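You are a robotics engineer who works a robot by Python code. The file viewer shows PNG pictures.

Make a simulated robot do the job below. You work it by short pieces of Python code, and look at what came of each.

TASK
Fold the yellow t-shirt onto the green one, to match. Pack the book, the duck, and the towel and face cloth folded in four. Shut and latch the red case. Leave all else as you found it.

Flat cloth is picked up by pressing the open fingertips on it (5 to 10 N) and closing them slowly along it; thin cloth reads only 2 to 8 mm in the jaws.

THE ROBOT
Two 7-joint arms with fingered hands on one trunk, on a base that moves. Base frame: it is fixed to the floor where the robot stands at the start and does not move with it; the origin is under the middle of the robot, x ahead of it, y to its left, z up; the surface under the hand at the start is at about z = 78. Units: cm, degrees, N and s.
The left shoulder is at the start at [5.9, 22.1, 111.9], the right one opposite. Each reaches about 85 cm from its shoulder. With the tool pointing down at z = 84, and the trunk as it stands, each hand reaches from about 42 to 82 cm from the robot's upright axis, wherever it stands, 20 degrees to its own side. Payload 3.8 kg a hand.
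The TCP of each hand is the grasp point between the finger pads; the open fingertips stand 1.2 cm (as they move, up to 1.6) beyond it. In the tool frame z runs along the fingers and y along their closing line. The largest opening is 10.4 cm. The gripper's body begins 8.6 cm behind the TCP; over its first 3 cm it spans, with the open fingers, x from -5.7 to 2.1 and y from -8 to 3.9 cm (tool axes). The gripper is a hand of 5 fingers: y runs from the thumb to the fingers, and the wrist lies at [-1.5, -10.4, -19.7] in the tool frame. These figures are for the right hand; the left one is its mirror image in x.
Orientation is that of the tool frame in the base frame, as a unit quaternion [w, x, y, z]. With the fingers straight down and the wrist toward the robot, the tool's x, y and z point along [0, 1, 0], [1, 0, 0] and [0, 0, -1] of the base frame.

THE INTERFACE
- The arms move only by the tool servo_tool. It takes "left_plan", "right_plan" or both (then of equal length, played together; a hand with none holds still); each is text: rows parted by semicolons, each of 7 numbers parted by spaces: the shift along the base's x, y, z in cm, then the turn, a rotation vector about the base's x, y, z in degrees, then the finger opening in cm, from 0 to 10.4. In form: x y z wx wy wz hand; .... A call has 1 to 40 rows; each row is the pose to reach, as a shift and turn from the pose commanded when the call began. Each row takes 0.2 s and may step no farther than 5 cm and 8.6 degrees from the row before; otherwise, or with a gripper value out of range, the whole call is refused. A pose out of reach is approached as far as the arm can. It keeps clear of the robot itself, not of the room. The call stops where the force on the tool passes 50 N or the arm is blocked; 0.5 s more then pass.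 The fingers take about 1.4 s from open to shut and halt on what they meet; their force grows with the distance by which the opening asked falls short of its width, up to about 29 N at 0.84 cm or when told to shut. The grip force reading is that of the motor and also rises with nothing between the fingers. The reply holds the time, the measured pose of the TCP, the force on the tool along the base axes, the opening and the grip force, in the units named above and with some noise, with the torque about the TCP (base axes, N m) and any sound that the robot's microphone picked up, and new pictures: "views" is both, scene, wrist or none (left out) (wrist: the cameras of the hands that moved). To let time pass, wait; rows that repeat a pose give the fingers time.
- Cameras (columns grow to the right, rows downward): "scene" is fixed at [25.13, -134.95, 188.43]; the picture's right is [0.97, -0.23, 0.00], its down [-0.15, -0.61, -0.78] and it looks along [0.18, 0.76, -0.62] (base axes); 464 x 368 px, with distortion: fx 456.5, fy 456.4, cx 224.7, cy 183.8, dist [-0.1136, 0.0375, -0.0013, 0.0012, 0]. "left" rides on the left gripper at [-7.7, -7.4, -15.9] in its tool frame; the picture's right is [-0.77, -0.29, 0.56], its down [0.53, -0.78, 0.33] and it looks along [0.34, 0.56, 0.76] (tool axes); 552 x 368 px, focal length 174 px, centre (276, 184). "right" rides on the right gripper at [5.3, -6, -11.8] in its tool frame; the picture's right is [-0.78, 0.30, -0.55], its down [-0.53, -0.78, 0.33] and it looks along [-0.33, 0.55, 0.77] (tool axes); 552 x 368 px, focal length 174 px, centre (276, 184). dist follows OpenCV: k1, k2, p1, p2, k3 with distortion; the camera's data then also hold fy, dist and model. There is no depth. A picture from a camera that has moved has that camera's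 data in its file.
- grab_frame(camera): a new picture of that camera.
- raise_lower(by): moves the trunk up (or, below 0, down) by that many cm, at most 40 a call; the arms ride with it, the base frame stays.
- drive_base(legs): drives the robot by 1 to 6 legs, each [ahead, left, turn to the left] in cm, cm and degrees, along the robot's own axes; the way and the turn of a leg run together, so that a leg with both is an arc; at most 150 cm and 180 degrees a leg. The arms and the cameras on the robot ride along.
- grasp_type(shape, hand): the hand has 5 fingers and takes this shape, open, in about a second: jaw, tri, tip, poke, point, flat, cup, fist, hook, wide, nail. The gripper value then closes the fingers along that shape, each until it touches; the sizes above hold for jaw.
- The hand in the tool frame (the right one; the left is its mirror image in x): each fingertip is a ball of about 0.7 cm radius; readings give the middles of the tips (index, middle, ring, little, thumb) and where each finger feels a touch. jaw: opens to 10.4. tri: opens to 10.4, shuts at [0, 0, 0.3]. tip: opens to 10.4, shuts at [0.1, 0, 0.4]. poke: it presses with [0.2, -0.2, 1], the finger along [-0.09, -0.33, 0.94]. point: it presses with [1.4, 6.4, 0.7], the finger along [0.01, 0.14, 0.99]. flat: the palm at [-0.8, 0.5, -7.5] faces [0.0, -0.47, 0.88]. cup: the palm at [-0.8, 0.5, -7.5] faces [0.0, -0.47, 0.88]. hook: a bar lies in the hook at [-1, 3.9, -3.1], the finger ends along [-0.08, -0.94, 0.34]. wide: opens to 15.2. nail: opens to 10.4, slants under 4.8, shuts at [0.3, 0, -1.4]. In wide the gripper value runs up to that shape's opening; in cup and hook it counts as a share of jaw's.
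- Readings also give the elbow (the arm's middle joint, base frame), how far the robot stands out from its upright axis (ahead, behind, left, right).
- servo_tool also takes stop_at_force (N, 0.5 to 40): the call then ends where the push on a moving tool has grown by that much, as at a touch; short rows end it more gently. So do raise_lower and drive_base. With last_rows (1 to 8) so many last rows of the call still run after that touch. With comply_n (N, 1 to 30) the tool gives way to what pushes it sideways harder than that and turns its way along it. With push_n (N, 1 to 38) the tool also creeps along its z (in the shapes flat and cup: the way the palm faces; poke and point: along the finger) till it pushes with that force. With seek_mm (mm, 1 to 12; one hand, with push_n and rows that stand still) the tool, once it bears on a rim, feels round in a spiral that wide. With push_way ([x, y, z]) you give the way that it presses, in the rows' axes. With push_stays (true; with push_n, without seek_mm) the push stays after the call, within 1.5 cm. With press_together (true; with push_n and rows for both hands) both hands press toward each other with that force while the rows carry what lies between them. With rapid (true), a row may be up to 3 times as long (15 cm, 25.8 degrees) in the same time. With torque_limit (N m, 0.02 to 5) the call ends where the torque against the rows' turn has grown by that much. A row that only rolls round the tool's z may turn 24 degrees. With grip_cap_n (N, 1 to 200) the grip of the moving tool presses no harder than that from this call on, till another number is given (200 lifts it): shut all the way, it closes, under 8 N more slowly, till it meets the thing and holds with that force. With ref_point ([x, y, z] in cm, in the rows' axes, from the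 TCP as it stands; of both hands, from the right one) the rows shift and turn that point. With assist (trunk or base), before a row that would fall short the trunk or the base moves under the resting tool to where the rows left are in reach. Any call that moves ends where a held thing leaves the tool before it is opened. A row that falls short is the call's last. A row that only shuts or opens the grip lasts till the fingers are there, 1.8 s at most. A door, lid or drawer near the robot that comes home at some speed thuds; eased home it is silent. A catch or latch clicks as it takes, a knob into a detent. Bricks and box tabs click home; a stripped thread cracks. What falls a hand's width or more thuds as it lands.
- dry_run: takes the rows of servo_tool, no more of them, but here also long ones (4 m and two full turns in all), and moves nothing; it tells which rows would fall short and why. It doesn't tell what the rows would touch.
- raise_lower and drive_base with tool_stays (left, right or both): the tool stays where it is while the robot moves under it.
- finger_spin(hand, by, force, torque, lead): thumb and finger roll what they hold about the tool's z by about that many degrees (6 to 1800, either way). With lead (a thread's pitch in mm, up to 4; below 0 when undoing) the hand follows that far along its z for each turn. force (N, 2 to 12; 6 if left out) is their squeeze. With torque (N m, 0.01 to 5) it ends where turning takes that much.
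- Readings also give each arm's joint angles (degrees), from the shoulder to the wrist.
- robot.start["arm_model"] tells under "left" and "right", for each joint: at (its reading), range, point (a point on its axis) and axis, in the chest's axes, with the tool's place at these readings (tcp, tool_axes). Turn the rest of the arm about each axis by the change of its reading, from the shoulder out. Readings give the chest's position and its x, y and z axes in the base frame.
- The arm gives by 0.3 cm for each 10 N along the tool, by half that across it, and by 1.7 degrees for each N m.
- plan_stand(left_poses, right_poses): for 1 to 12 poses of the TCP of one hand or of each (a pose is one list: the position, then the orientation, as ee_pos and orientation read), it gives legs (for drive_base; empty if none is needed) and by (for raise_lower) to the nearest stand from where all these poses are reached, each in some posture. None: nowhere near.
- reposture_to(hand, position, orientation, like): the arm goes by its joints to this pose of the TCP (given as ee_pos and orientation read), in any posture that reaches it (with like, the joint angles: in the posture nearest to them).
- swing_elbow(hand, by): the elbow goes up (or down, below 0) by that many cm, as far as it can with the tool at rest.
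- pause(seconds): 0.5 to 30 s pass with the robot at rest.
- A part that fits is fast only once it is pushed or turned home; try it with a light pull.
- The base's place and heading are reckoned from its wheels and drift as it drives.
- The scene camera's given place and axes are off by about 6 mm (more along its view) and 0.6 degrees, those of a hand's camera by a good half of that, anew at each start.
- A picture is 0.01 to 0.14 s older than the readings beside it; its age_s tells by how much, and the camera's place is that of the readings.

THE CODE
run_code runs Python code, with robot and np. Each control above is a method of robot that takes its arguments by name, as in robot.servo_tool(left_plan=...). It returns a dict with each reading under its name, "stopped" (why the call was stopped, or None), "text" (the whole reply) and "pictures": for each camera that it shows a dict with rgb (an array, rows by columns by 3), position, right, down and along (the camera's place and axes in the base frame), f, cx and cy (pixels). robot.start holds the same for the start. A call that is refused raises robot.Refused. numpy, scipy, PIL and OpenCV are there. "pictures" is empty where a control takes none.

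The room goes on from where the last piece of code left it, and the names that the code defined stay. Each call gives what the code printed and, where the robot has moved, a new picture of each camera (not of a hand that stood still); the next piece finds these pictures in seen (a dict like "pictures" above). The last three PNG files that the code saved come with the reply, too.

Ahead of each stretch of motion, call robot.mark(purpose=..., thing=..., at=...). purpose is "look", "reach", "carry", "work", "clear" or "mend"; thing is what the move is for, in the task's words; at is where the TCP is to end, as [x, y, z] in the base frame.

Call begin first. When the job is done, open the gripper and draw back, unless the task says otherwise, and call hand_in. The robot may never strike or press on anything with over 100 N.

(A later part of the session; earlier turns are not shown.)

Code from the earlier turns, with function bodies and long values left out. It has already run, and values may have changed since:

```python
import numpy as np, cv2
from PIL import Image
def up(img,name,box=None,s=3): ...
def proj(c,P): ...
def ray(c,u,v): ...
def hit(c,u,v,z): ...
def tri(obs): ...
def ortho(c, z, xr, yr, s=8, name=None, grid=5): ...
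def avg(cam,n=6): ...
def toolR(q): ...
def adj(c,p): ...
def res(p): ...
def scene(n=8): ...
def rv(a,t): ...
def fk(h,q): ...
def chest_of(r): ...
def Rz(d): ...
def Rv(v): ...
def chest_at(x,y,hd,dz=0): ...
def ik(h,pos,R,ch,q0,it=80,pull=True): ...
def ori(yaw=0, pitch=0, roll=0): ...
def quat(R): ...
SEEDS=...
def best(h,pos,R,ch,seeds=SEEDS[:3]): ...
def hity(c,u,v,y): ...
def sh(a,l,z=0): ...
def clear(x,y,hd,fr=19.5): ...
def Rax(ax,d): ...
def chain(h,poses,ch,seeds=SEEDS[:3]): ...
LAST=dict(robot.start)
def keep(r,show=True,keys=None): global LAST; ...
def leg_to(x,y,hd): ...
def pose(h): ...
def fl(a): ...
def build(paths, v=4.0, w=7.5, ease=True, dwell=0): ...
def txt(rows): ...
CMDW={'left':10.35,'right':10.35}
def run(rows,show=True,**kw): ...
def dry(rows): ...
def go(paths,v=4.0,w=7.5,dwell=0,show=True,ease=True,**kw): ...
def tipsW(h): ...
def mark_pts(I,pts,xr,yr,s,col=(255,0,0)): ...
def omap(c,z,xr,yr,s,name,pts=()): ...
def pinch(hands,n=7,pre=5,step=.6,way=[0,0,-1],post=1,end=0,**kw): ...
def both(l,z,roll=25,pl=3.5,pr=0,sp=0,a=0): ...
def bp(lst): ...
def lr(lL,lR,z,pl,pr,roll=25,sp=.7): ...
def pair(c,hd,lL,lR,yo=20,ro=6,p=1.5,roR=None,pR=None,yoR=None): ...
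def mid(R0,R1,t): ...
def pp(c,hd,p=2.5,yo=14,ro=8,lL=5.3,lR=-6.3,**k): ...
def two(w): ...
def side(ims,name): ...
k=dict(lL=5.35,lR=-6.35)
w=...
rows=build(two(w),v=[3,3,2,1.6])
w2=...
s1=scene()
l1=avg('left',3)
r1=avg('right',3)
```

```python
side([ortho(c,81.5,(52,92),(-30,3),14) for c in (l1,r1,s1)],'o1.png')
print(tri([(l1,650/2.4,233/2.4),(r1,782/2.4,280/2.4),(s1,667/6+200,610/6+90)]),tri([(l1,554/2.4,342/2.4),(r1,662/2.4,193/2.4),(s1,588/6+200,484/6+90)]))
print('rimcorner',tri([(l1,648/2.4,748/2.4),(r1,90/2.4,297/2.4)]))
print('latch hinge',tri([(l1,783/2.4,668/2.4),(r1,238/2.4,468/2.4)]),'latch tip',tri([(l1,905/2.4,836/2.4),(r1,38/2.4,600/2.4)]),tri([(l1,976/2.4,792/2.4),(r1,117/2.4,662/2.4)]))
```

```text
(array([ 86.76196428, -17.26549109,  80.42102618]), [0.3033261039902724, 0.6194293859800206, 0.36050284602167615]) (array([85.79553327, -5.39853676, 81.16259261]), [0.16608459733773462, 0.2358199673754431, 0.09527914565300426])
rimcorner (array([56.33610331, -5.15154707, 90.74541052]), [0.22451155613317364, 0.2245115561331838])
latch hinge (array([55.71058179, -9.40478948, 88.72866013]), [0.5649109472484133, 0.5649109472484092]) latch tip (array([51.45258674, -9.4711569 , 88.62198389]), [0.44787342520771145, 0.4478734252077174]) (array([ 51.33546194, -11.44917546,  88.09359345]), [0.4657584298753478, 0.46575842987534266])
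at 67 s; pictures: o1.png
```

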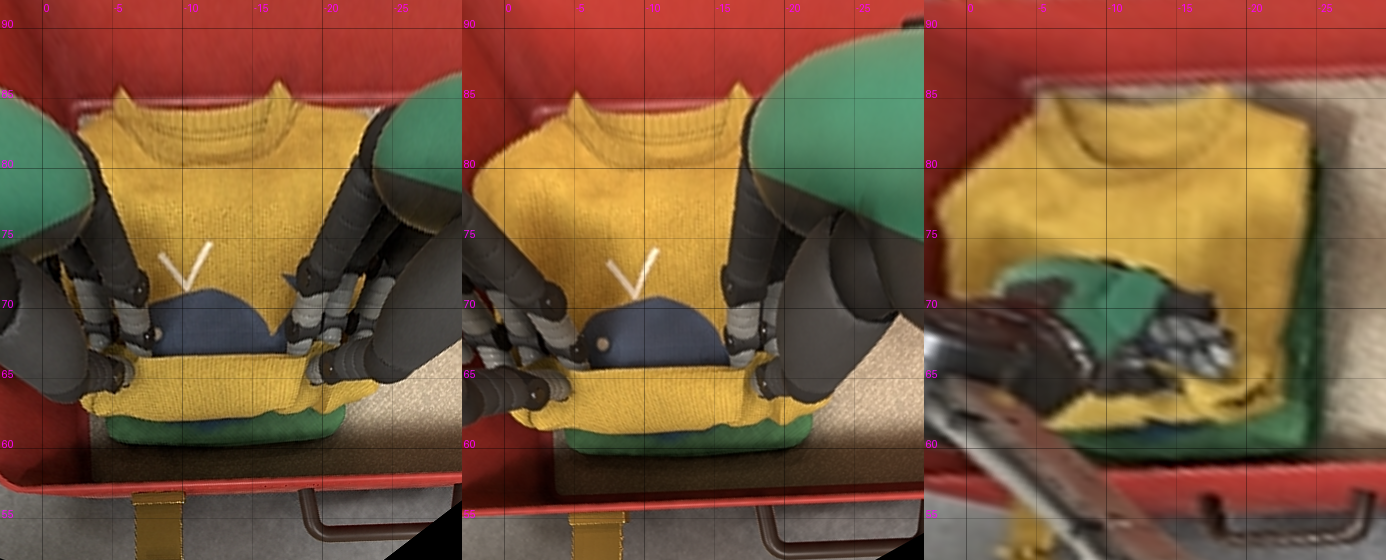

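```python
w3=[pp([61.3,-12.1,85.3],2,-7,ro=0,roR=16,**k)]
robot.mark(purpose='carry',thing='yellow t-shirt',at=fl(w3[-1][0][0]))
go(two(w3),v=.8,show=False)
pl,Rl=pose('left');pr,Rr=pose('right')
robot.mark(purpose='clear',thing='yellow t-shirt',at=fl(pl+[0,0,9]))
go({'left':[(pl,Rl,2.0)],'right':[(pr,Rr,2.0)]},ease=False,show=False)
r=go({'left':[(pl+[-.2,0,3],Rl,2.6),(pl+[0,1,10],Rl,4)],'right':[(pr+[-.2,0,3],Rr,2.6),(pr+[0,-2,10],Rr,4)]},v=[1.2,3])
s1=scene();up(s1['rgb'],'c.png',(200,90,380,250),6);l1=avg('left',3);r1=avg('right',3)
side([ortho(c,81.8,(52,92),(-30,3),14) for c in (l1,r1,s1)],'o1.png');up(r1['rgb'],'b.png',s=2.4)
```

```text
t 72.5 stopped: None base [9.34, -5.51, 3.7] chest [11.68, -5.25, 112.64]
  left [61.07, -5.67, 95.37] F [0.3, 0.1, 0.8] w 3.86 g 0.1 q [72.2, 12.9, -53.0, 100.6, 39.9, -102.8, 46.2]
  right [61.53, -20.54, 95.36] F [-0.4, -0.1, -0.1] w 3.82 g 0.0 q [91.1, 67.8, -74.9, 114.2, 83.7, -64.7, 40.5]
  > left joints allow a turn about the tool's z of: [130.0, -110.0]
  > right joints allow a turn about the tool's z of: [170.0, -170.0]
at 72 s; pictures: scene, right, left, c.png, o1.png, b.png
```

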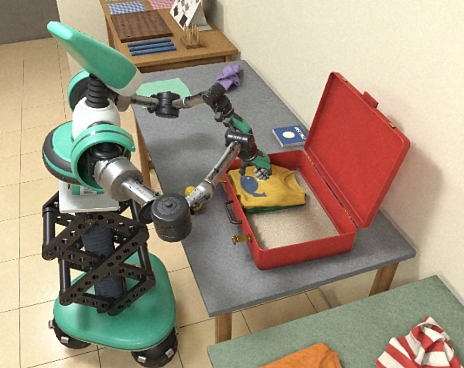

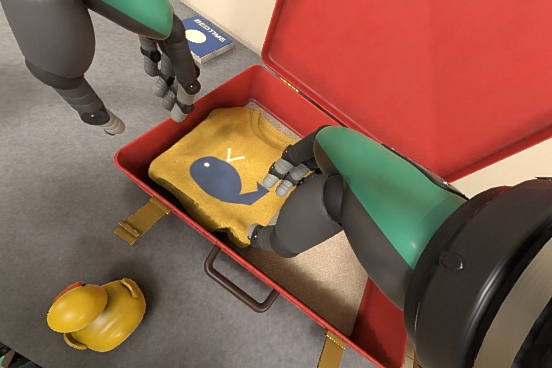

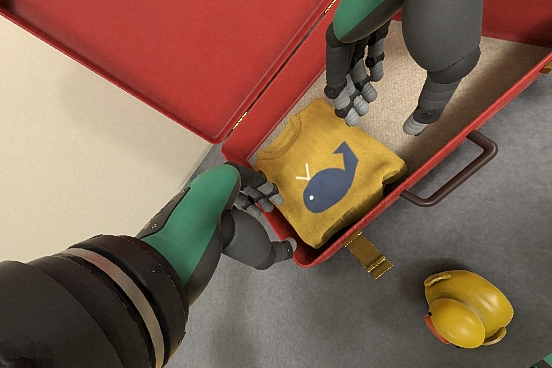

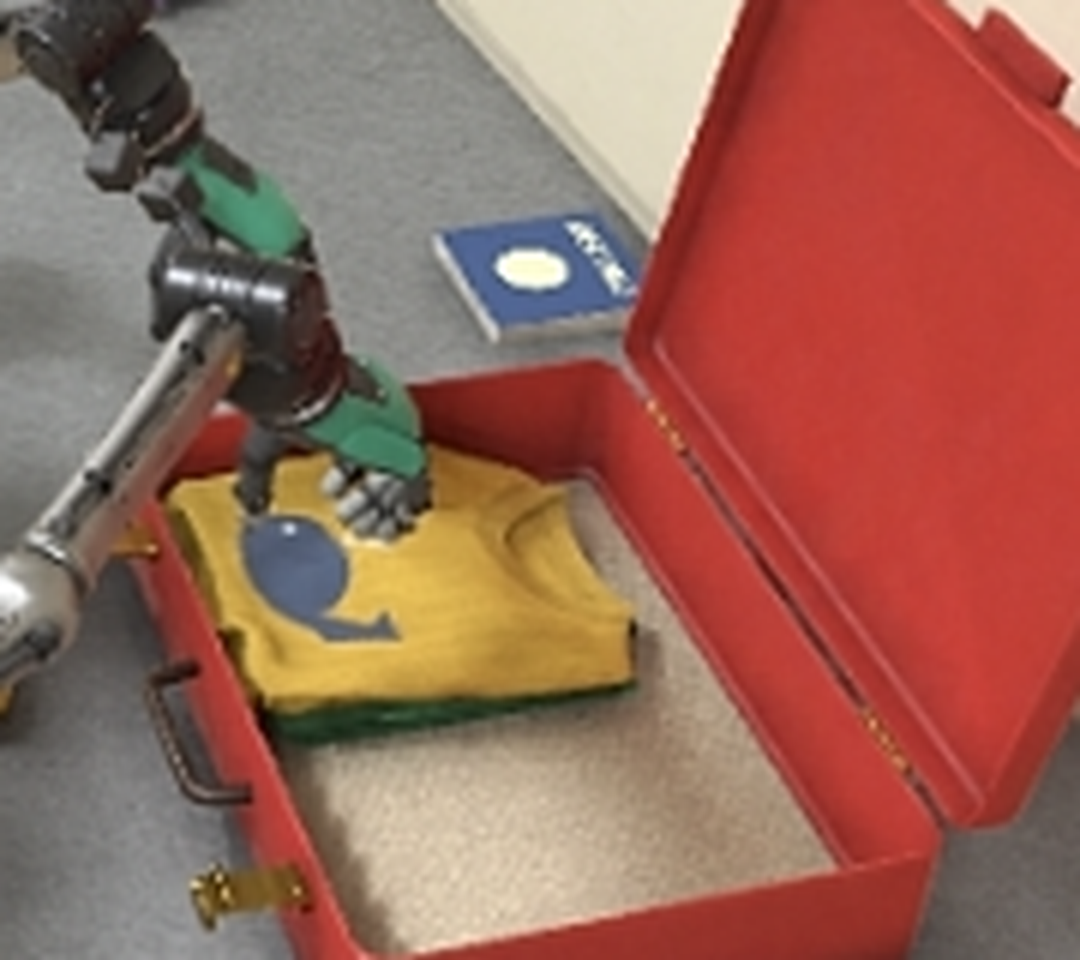

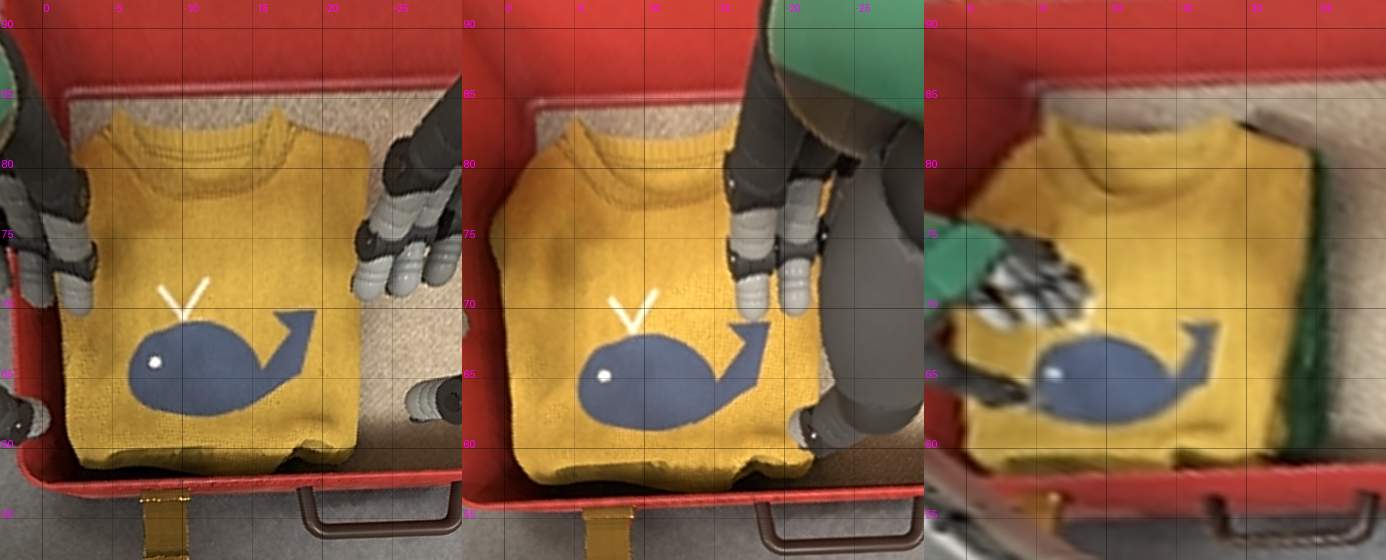

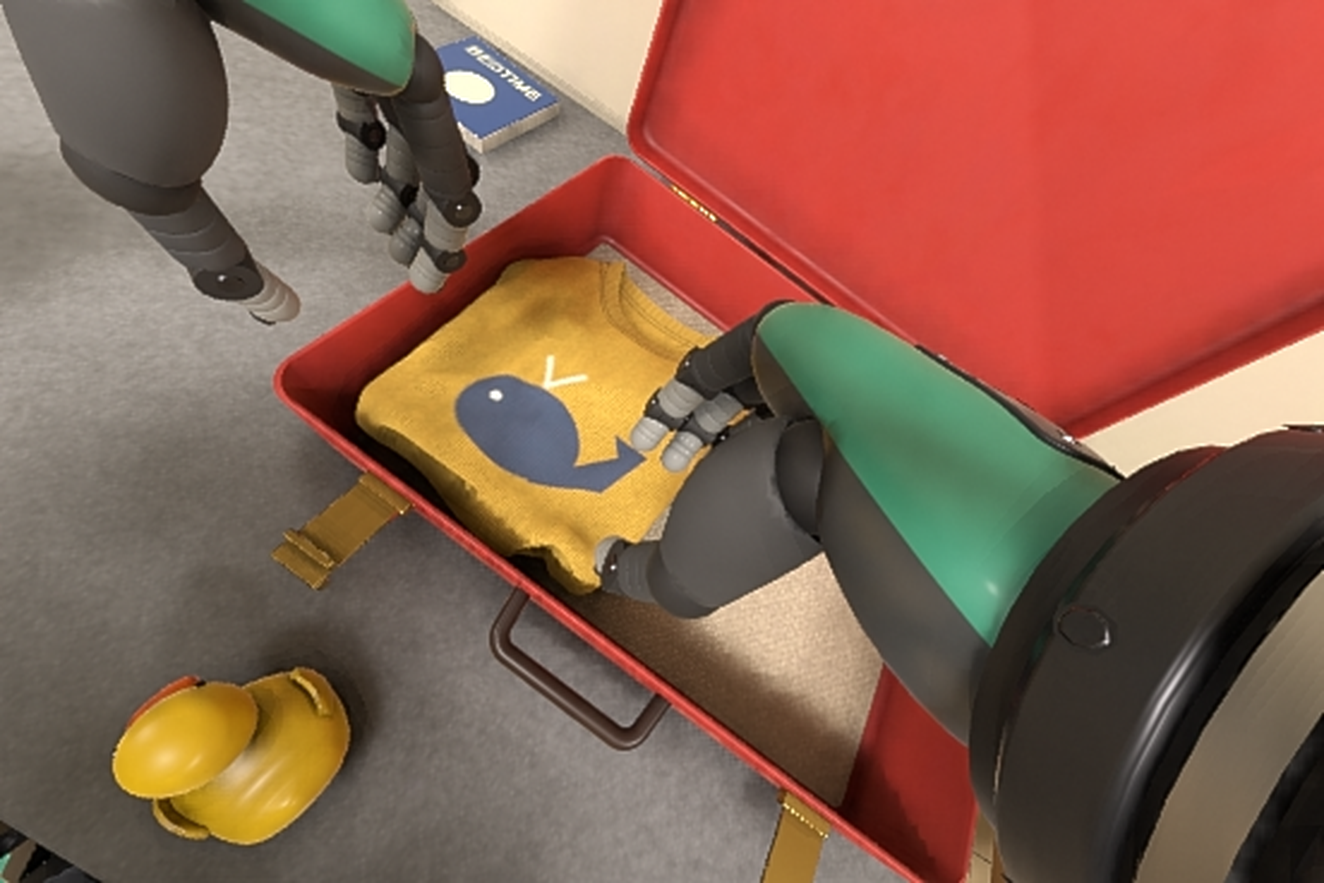

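```python
s1=scene(16)
up(s1['rgb'],'c.png',(215,150,320,225),12);up(l1['rgb'],'a.png',(230,80,430,290),5.5)
for n,(u,v) in {'bump':(432,447),'nearleft':(178,485),'mid':(300,458)}.items(): print(n,[np.round(hity(s1,u/6+200-.5,v/6+90-.5,y),1) for y in(-2,-3)])
print('eye',tri([(l1,311.5,197),(r1,495/2.4,395/2.4),(s1,289/6+200-.5,528/6+90-.5)]))
print('tail',tri([(l1,344,141),(r1,646/2.4,458/2.4),(s1,401/6+200-.5,637/6+90-.5)]))
```

```text
bump [array([76. , -2. , 83.4]), array([75.6, -3. , 84.2])]
nearleft [array([59.2, -2. , 83.2]), array([58.9, -3. , 84. ])]
mid [array([67.1, -2. , 84. ]), array([66.8, -3. , 84.8])]
eye (array([64.79646594, -8.29482171, 83.82246808]), [0.5347802930477495, 0.425271186836535, 0.23018200390230126])
tail (array([ 68.67922342, -19.09765532,  83.13905082]), [0.38820753474431935, 0.24688841187350327, 0.15119993429163275])
at 72 s; pictures: c.png, a.png
```

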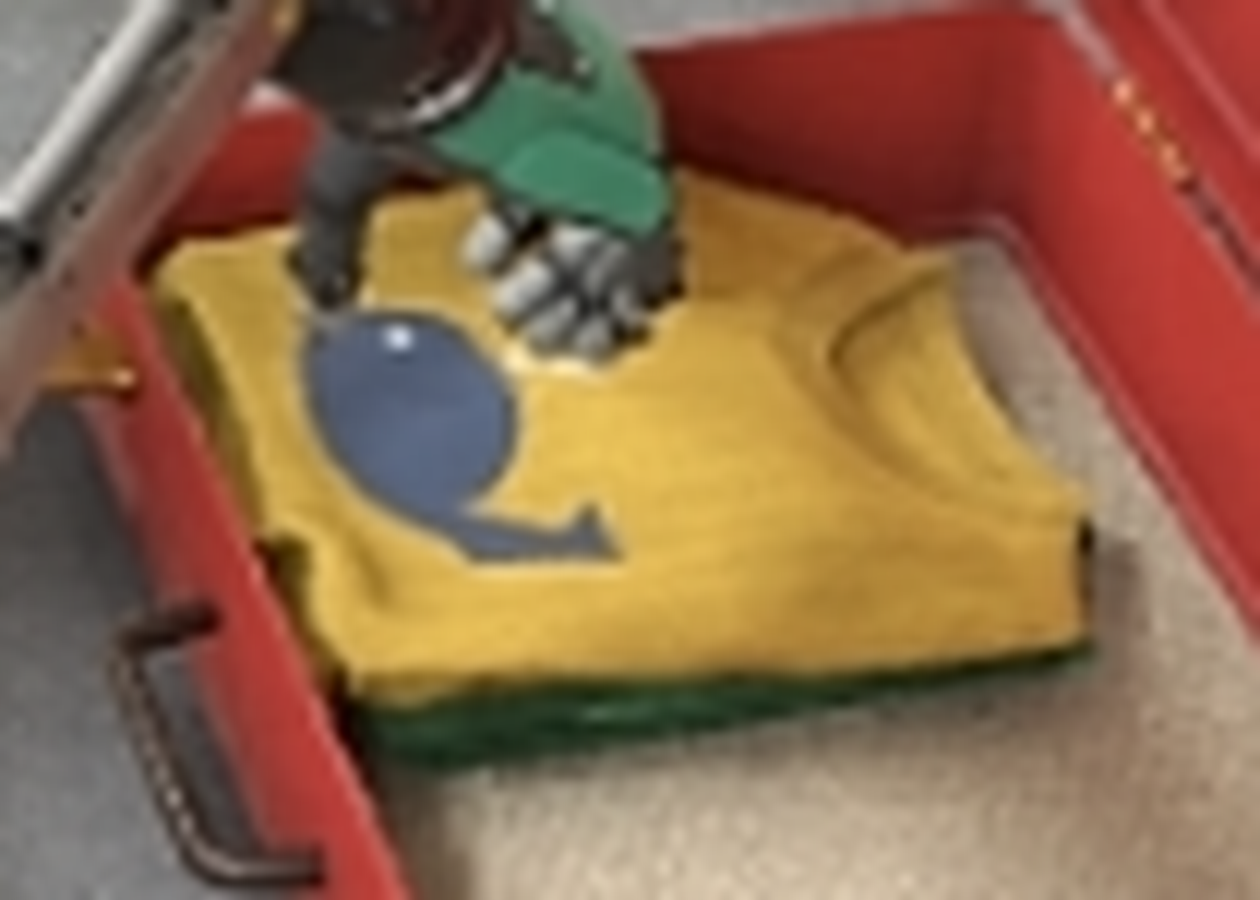

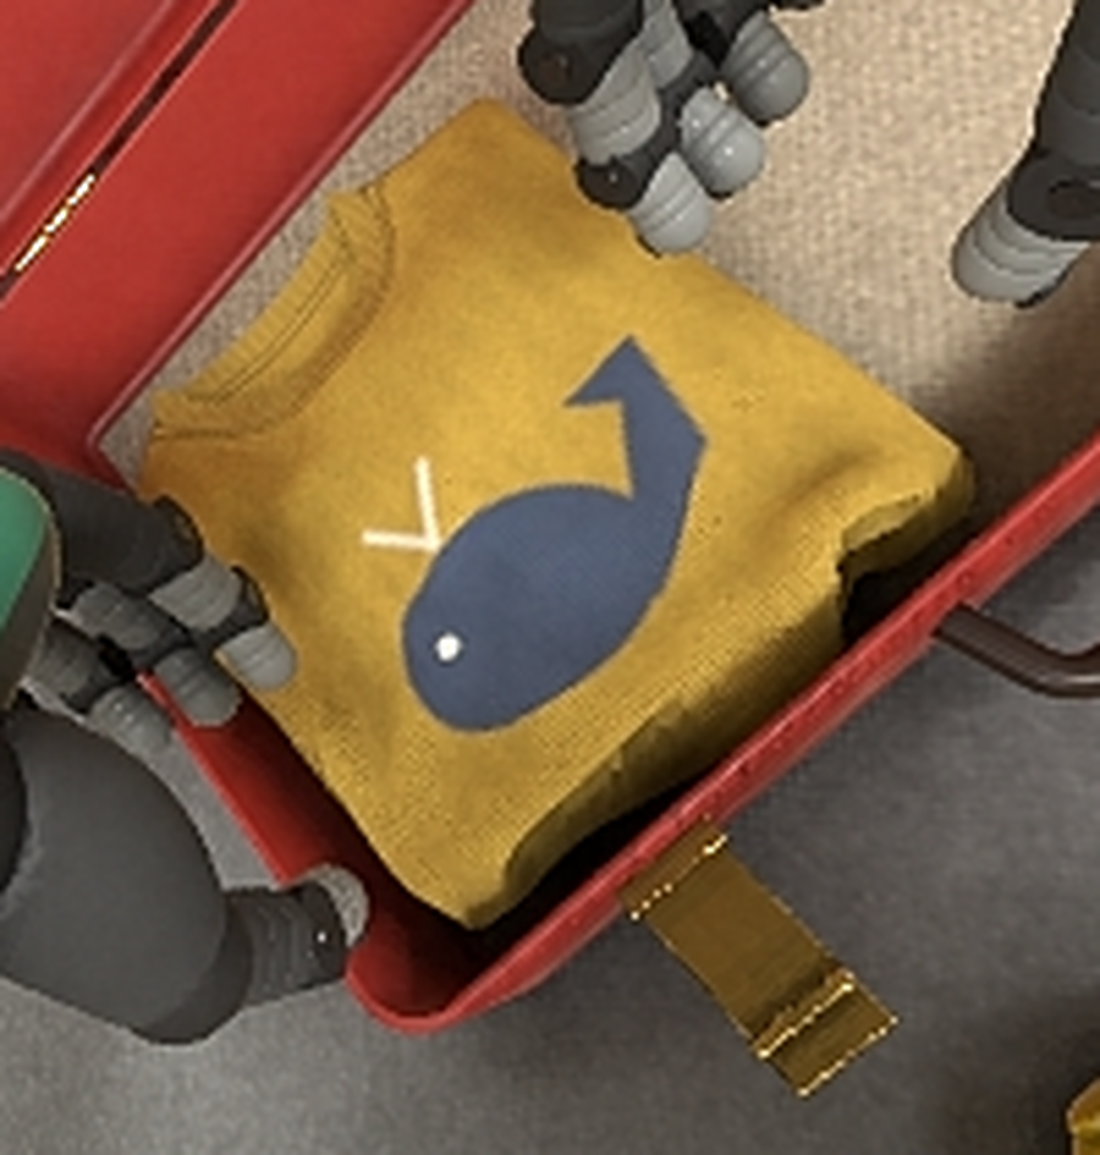

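```python
def xmax(y,hd,m=3):
    x=-10
    while clear(x+.25,y,hd)>m:x+=.25
    return x
U=np.array([np.cos(np.radians(5.67)),np.sin(np.radians(5.67)),0]);V=np.array([-U[1],U[0],0])
SE=SEEDS+[[70,80,-60,30,60,-60,-40],[80,70,0,30,0,-60,0]]
for hd in (-30,-45,-60,-75):
    for y in (10,20,30):
        x=xmax(y,hd);ch=chest_at(x,y,hd)
        print(hd,x,y,[int(best('left',[92.3,22.8,78.3],Rax([0,-1,0],f)@ori(-88),ch,SE)[0]) for f in (0,10,20,30)],'along x',int(best('left',[92.9,22.8,78.3],ori(2),ch,SE)[0]))
ch=chest_of(LAST)
print('drag',[(p,x,int(best('left',[x,22.8,80.5],ori(4,p),ch,SE)[0])) for p in (25,35,45) for x in (88,90,92)])
print('grasp',[(x,int(best('left',[x,22.8,78.3],ori(2),ch,SE)[0])) for x in (78,82,85)])
```

```text
-30 3.0 10 [-13, -8, -6, -4] along x -2
-30 2.0 20 [-12, -11, -8, -5] along x -3
-30 1.0 30 [-12, -12, -10, -8] along x -6
-45 3.25 10 [-10, -8, -4, -1] along x 32
-45 2.25 20 [-9, -7, -4, -1] along x 8
-45 1.25 30 [-10, -9, -5, -3] along x -2
-60 5.25 10 [-5, -3, -1, 33] along x 54
-60 4.25 20 [-6, -3, 8, 41] along x 52
-60 3.25 30 [-7, -4, -1, 38] along x 40
-75 8.75 10 [-5, -2, 27, 40] along x 49
-75 7.75 20 [-2, 8, 44, 46] along x 48
-75 6.75 30 [-2, 18, 46, 54] along x 51
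drag [(25, 88, 46), (25, 90, 32), (25, 92, 0), (35, 88, 48), (35, 90, 39), (35, 92, 21), (45, 88, 43), (45, 90, 36), (45, 92, 21)]
grasp [(78, 57), (82, 44), (85, 12)]
at 72 s; pictures: none, as the robot has not moved
```

```python
RD=ori(0,28)
rows=build({'left':[([72,11,94],ori(-5,10),1.5),([88.5,21.3,84.5],RD,0)]});dry(rows)
robot.mark(purpose='reach',thing='book',at=[89.5,21.3,81])
r=run(rows)
l1=avg('left',3);omap(l1,79.3,(72,108),(2,42),22,'o1.png',tipsW('left'));print(tipsW('left'))
```

```text
dry 12 rows: every row is in reach
left fingertips at the last pose, as now bent (base frame): [[91.1, 20.7, 85.4], [91.1, 22.4, 85.4], [91.0, 24.0, 85.8], [90.5, 25.6, 86.9], [86.2, 21.3, 82.9]]
t 75.4 stopped: None base [9.34, -5.51, 3.7] chest [11.66, -5.24, 112.62]
  left [88.46, 21.36, 84.41] F [0.0, 0.6, -0.9] w 0.0 g 29.0 q [64.5, 23.0, -43.5, 53.9, 22.5, -29.8, 26.7]
  right [61.47, -20.42, 95.33] F [-0.4, 0.0, -0.1] w 3.82 g 0.1 q [91.1, 67.7, -74.9, 114.3, 83.6, -64.7, 40.7]
  > left joints allow a turn about the tool's z of: [10.0, -70.0]
[[88.94011131 20.64059818 84.23577556]
 [88.9628204  22.45065122 84.29401912]
 [88.80424573 24.02054285 84.60673999]
 [88.40364817 25.62038195 85.73138947]
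 [88.3444242  21.36977711 84.22332744]]
at 75 s; pictures: scene, left, o1.png
```

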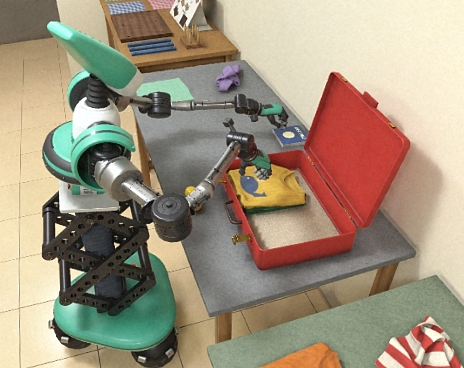

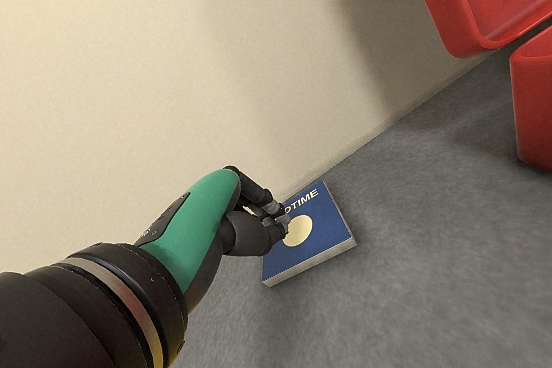

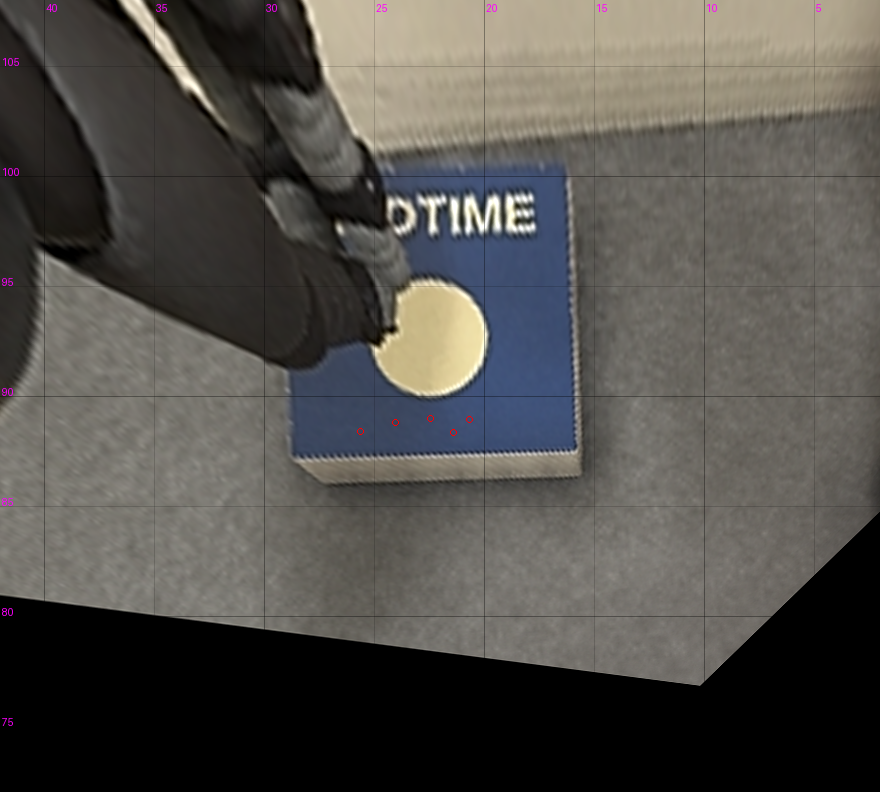

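```python
go({'left':[([89.9,20.6,81.0],RD,0)]},v=1.8,show=False)
robot.mark(purpose='work',thing='book',at=[65.5,10.8,80.3])
d=np.array([-24.5,-9.8,0]);d/=np.linalg.norm(d)
ss=[0,0,0,0,.6,1.6,2.8,4]
r=run({'left':np.array([[*(d*s),0,0,0,0] for s in ss])},push_n=4,push_way=[0,0,-1])
l1=avg('left',3);omap(l1,79.3,(72,108),(2,42),18,'o1.png',tipsW('left'))
```

```text
t 78.7 stopped: None base [9.34, -5.51, 3.7] chest [11.62, -5.24, 112.62]
  left [86.24, 19.06, 80.21] F [1.2, 0.9, 3.5] w 0.0 g 28.7 q [56.8, 21.5, -40.2, 58.7, 11.9, -29.3, 32.8]
  right [61.44, -20.44, 95.32] F [-0.1, 0.0, -0.2] w 3.82 g 0.1 q [91.1, 67.7, -74.9, 114.3, 83.6, -64.6, 40.7]
  > left joints allow a turn about the tool's z of: [10.0, -80.0]
at 79 s; pictures: scene, left, o1.png
```

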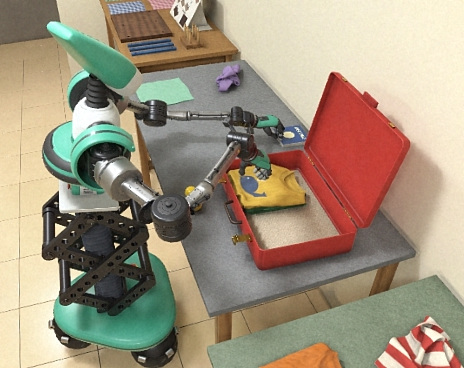

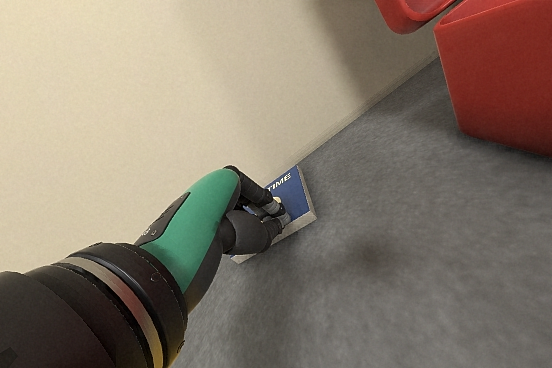

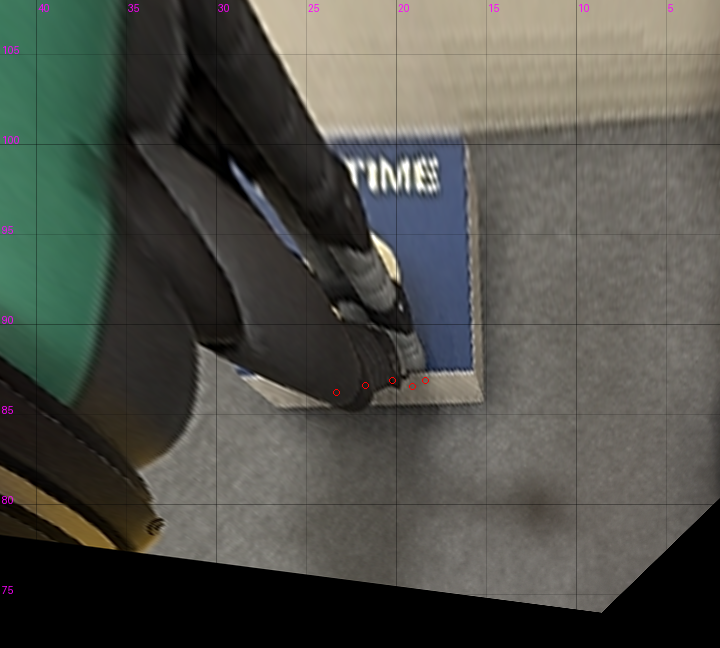

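```python
RD=ori(0,4)
rows=build({'left':[([85.6,19.8,83],ori(0,16),5),([85.0,20.7,81.5],RD,10.3)]},v=2);dry(rows)
robot.mark(purpose='mend',thing='book',at=[85,20.7,80.3])
r=run(rows);print(tipsW('left'))
robot.mark(purpose='work',thing='book',at=[60.5,10.9,80.3])
ss=[0,0,0,0,0,.5,1.2,2.1,3]
r=run({'left':np.array([[*(d*s),0,0,0,10.3] for s in ss])},push_n=7,push_way=[0,0,-1])
l1=avg('left',3);omap(l1,79.4,(68,108),(2,42),18,'o1.png',tipsW('left'))
```

```text
dry 8 rows: every row is in reach
left fingertips at the last pose, as now bent (base frame): [[85.5, 20.0, 80.8], [85.5, 21.8, 80.9], [85.4, 23.4, 81.2], [85.5, 25.0, 82.4], [85.3, 20.8, 81.2]]
t 80.7 stopped: None base [9.34, -5.51, 3.7] chest [11.7, -5.26, 112.62]
  left [84.93, 20.65, 81.18] F [0.2, 0.2, 0.2] w 5.84 g 0.0 q [73.5, 16.1, -42.8, 39.5, 37.8, -51.9, 10.3]
  right [61.5, -20.44, 95.3] F [-0.5, -0.1, -0.1] w 3.82 g 0.0 q [91.1, 67.7, -74.9, 114.3, 83.6, -64.7, 40.7]
  > left joints allow a turn about the tool's z of: [20.0, -40.0]
[[88.78902749 20.00455129 80.97974325]
 [88.69968273 21.66467821 81.00415856]
 [88.4657848  23.41499944 81.26002444]
 [88.94039323 24.95426724 82.68224154]
 [81.07881424 20.73546439 80.75956676]]
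t 83.0 stopped: None base [9.34, -5.51, 3.7] chest [11.64, -5.25, 112.61]
  left [82.35, 19.55, 79.91] F [2.0, 1.1, 5.5] w 9.54 g 0.0 q [65.8, 21.4, -43.0, 54.9, 33.8, -54.5, 18.0]
  right [61.44, -20.44, 95.33] F [-0.3, 0.3, -0.1] w 3.82 g 0.0 q [91.1, 67.7, -74.9, 114.3, 83.6, -64.6, 40.7]
  > left_touch: [-, [1.2, 6.52, 1.06], -, -, -]
  > left joints allow a turn about the tool's z of: [40.0, -60.0]
at 83 s; pictures: scene, left, o1.png
```

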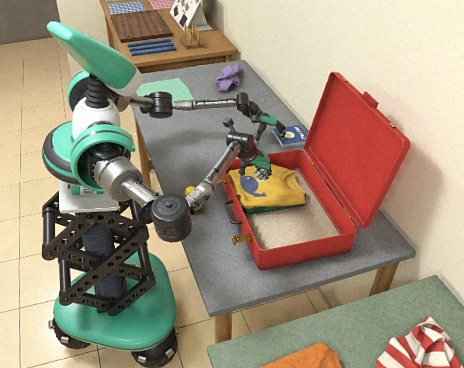

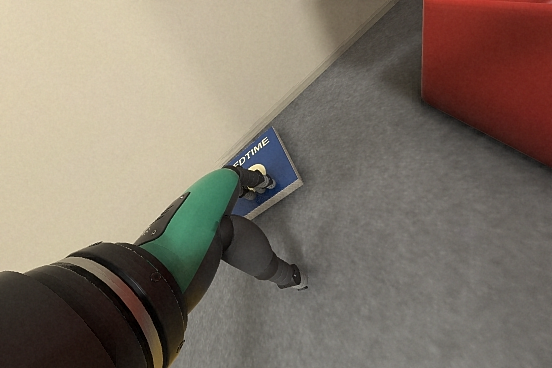

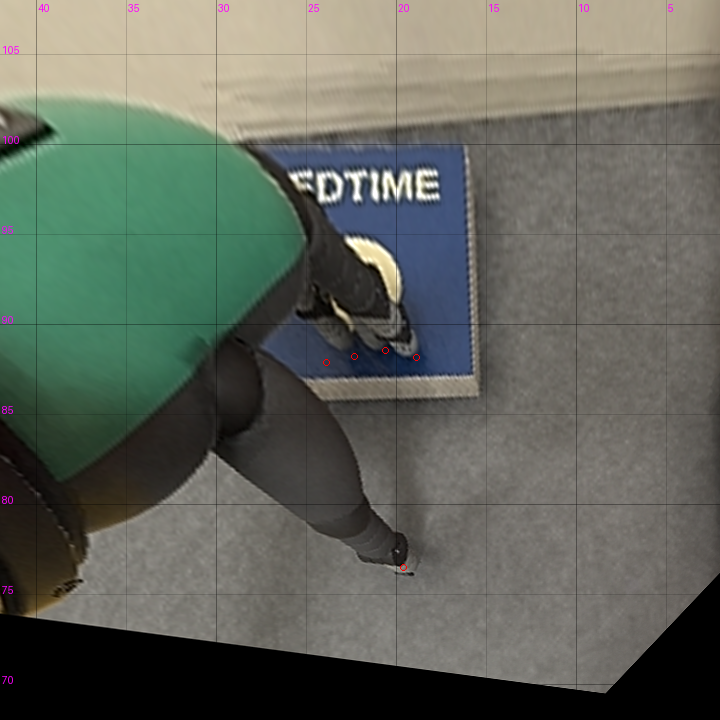

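```python
s2=scene(16)
def crop(c,box,s): return Image.fromarray(c['rgb']).crop(box).resize(((box[2]-box[0])*s,(box[3]-box[1])*s),Image.LANCZOS)
side([crop(s1,(265,115,315,155),14),crop(s2,(265,115,315,155),14)],'a.png')
up(l1['rgb'],'b.png',(210,110,330,230),8);print(LAST['left_fingertips'],LAST['left_torque'])
```

```text
[[-0.71, 5.78, 0.31], [1.05, 6.2, 0.29], [2.73, 5.88, 0.02], [4.32, 5.69, -1.84], [0.06, -5.92, 0.12]] [0.05, -0.36, 0.02]
at 86 s; pictures: a.png, b.png
```

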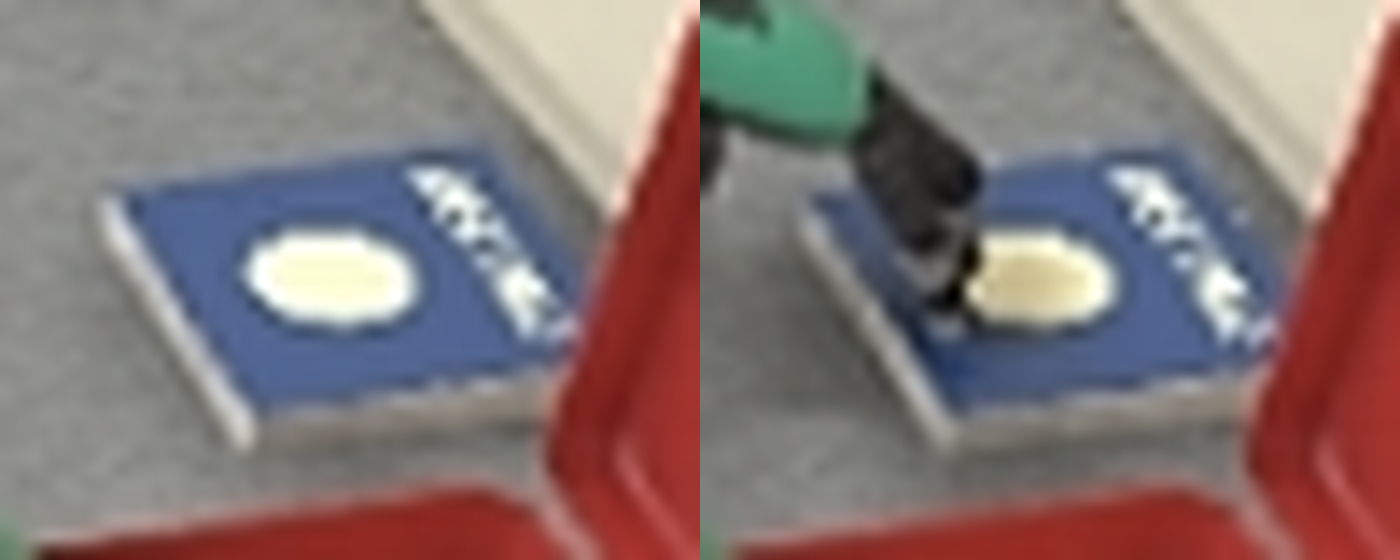

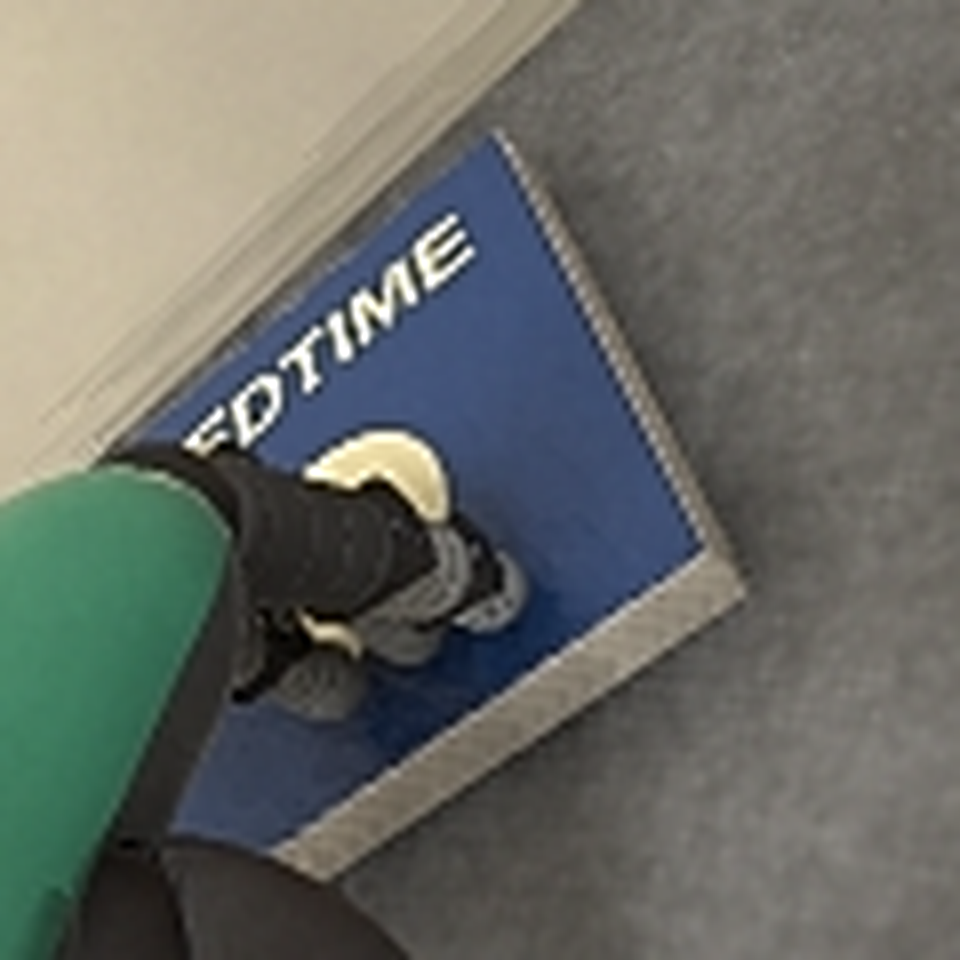

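```python
q=np.array(LAST['left_joint angles']);ch=chest_of(LAST)
HOV=np.array([78,25,88.]);RH=Rax([0,-1,0],18)@ori(-45)
q,e,mg,P=ik('left',HOV,RH,ch,q,60);print(np.round(q),e,mg)
for hd,y in ((-70,17),(-75,20),(-80,22)):
    x=xmax(y,hd,3);qq=q.copy();b0=np.array(LAST['robot x, y, heading']);print('stand',x,y,hd)
    for t in np.linspace(.2,1,5):
        b=b0+(np.array([x,y,hd])-b0)*t;qq,e,mg,P=ik('left',HOV,RH,chest_at(*b),qq,40);print('  ',np.round(b,1),'clear',round(clear(*b),1),np.round(qq),round(e,2),round(mg),np.round(P[3]))
    for f in (10,15,20):
        q2,e,mg,P=ik('left',[92.8,22.4,78.5],Rax([0,-1,0],f)@ori(-88),chest_at(x,y,hd),qq,80);print('   grasp',f,np.round(q2),round(e,2),round(mg),np.round(P[3]))
```

```text
[ 63.  39. -36.  68.  77. -56. -47.] 4.618353993564395e-14 58.547691767597016
stand 6.75 17 -70
   [  8.8  -1.  -11. ] clear 0.6 [ 44.  61. -26.  86.  79. -50. -34.] 0.0 58 [ 34.  42. 101.]
   [  8.3   3.5 -25.8] clear -1.3 [ 26.  98. -34.  99. 103. -20. -26.] 0.0 45 [ 37.  46. 115.]
   [  7.8   8.  -40.5] clear -1.5 [ 62. 115. -77. 107. 103. -14. -21.] 0.0 32 [ 39.  47. 118.]
   [  7.3  12.5 -55.3] clear 0.0 [ 77. 132. -94. 111. 100. -14. -19.] 0.0 15 [ 39.  47. 118.]
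   [  6.8  17.  -70. ] clear 3.1 [  80.  146. -102.  112.  109.  -12.  -28.] 1.69 1 [ 40.  46. 119.]
   grasp 10 [ 169.  104. -146.   12.  102.  -77. -107.] 11.7 1 [ 57.  28. 106.]
   grasp 15 [ 169.  106. -146.   19.  109.  -72. -108.] 5.15 1 [ 56.  29. 105.]
   grasp 20 [ 158.  112. -134.   35.  110.  -65. -105.] 0.0 12 [ 55.  31. 103.]
stand 7.75 20 -75
   [  9.   -0.4 -12. ] clear 0.2 [ 42.  63. -25.  88.  79. -49. -32.] 0.0 56 [ 35.  43. 101.]
   [  8.7   4.7 -27.8] clear -1.9 [ 32. 102. -43. 101. 102. -18. -22.] 0.0 43 [ 38.  47. 116.]
   [  8.4   9.8 -43.5] clear -2.1 [ 60. 119. -78. 110.  98. -10. -13.] 0.0 28 [ 40.  47. 120.]
   [  8.1  14.9 -59.3] clear -0.3 [ 71. 136. -94. 115.  96.  -8. -12.] 0.0 11 [ 41.  47. 121.]
   [  7.8  20.  -75. ] clear 3.2 [  74.  146. -104.  116.  111.   -6.  -26.] 6.07 1 [ 43.  45. 121.]
   grasp 10 [ 169.  105. -146.   13.  109.  -76. -106.] 3.88 1 [ 58.  27. 105.]
   grasp 15 [ 153.  113. -126.   32.  107.  -69. -101.] 0.0 17 [ 56.  31. 103.]
   grasp 20 [ 144.  119. -120.   44.  109.  -63. -100.] 0.0 26 [ 55.  34. 103.]
stand 9.25 22 -80
   [  9.3  -0.  -13. ] clear -0.4 [ 40.  65. -24.  90.  80. -47. -31.] 0.0 54 [ 35.  44. 102.]
   [  9.3   5.5 -29.8] clear -2.7 [ 38. 105. -51. 105. 101. -15. -19.] 0.0 39 [ 39.  47. 118.]
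   [  9.3  11.  -46.5] clear -2.9 [ 58. 124. -80. 114.  93.  -7.  -7.] 0.0 23 [ 41.  47. 122.]
   [  9.3  16.5 -63.3] clear -0.9 [ 51. 141. -92. 118.  92.   8.   3.] 0.0 6 [ 44.  43. 128.]
   [  9.2  22.  -80. ] clear 3.0 [   8.  142. -102.  118.  106.   48.   18.] 0.0 5 [ 52.  24. 133.]
   grasp 10 [-10.  93. -82.  30.  55.  70.  56.] 0.0 28 [ 61.  25. 110.]
   grasp 15 [ -7.  99. -86.  43.  62.  64.  45.] 0.0 41 [ 61.  24. 113.]
   grasp 20 [ -6. 103. -88.  52.  68.  60.  35.] 0.0 44 [ 61.  24. 115.]
at 86 s; pictures: none, as the robot has not moved
```

```python
robot.mark(purpose='mend',thing='book',at=[82,21,81.5])
go({'left':[([82,21,82.0],ori(0,2),10.3)]},v=2,show=False)
r=keep(robot.grasp_type(shape='flat',hand='left'))
print(LAST['left_fingertips'],np.round(tipsW('left'),1),LAST['left_shape'])
```

```text
t 87.7 stopped: None base [9.34, -5.51, 3.7] chest [11.72, -5.23, 112.61]
  left [81.81, 21.0, 81.59] F [0.1, 0.2, 0.0] w 0.0 g 0.0 q [68.5, 22.0, -42.0, 53.5, 37.4, -59.8, 14.3]
  right [61.49, -20.43, 95.32] F [-0.4, 0.4, 0.1] w 3.82 g 0.1 q [91.1, 67.7, -74.9, 114.3, 83.6, -64.7, 40.7]
[[-1.14, 9.34, -2.01], [1.04, 10.04, -1.47], [3.27, 9.37, -2.01], [5.29, 7.5, -3.4], [-4.65, 5.17, -4.32]] [[91.1 19.8 83.7]
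 [91.8 22.  83.2]
 [91.2 24.2 83.7]
 [89.3 26.3 85.1]
 [86.9 16.3 86. ]] flat
at 88 s; pictures: scene, left
```

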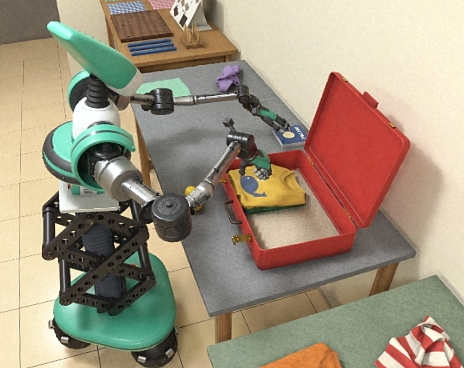

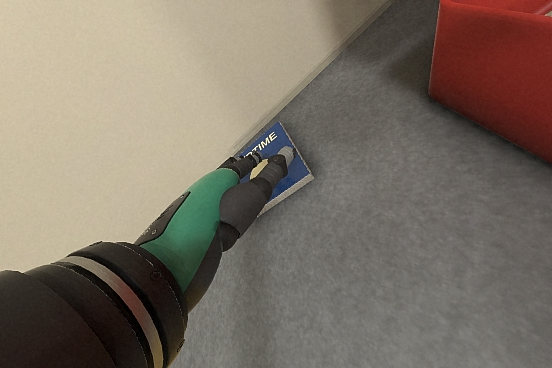

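```python
CMDW['left']=10.35
p,R=pose('left')
robot.mark(purpose='work',thing='book',at=fl(p+[-24,-10,-3.2]))
go({'left':[(p+[.3,-.4,-2.4],ori(0,4),10.35)]},v=1.5,show=False)
ss=[0,0,0,0,0,.5,1.4,2.6,4]
r=run({'left':np.array([[*(d*s),0,0,0,10.35] for s in ss])},push_n=8,push_way=[0,0,-1])
l1=avg('left',3);omap(l1,79.4,(68,108),(2,42),18,'o1.png',tipsW('left'));print(np.round(tipsW('left'),1))
```

```text
t 91.1 stopped: None base [9.34, -5.51, 3.7] chest [11.68, -5.24, 112.61]
  left [78.48, 19.13, 76.78] F [1.6, 0.8, 3.7] w 0.0 g 0.1 q [56.7, 26.4, -42.2, 67.7, 30.1, -55.5, 23.9]
  right [61.46, -20.43, 95.32] F [-0.2, 0.4, 0.0] w 3.82 g 0.0 q [91.1, 67.7, -74.9, 114.3, 83.6, -64.7, 40.7]
  > left_touch: [[-1.12, 9.55, -1.84], [0.95, 10.82, -1.76], -, -, -]
  > left joints allow a turn about the tool's z of: [60.0, -80.0]
[[87.9 18.1 80. ]
 [89.2 20.2 79.9]
 [88.  22.5 80.1]
 [85.7 24.6 81. ]
 [83.7 15.2 82. ]]
at 91 s; pictures: scene, left, o1.png
```

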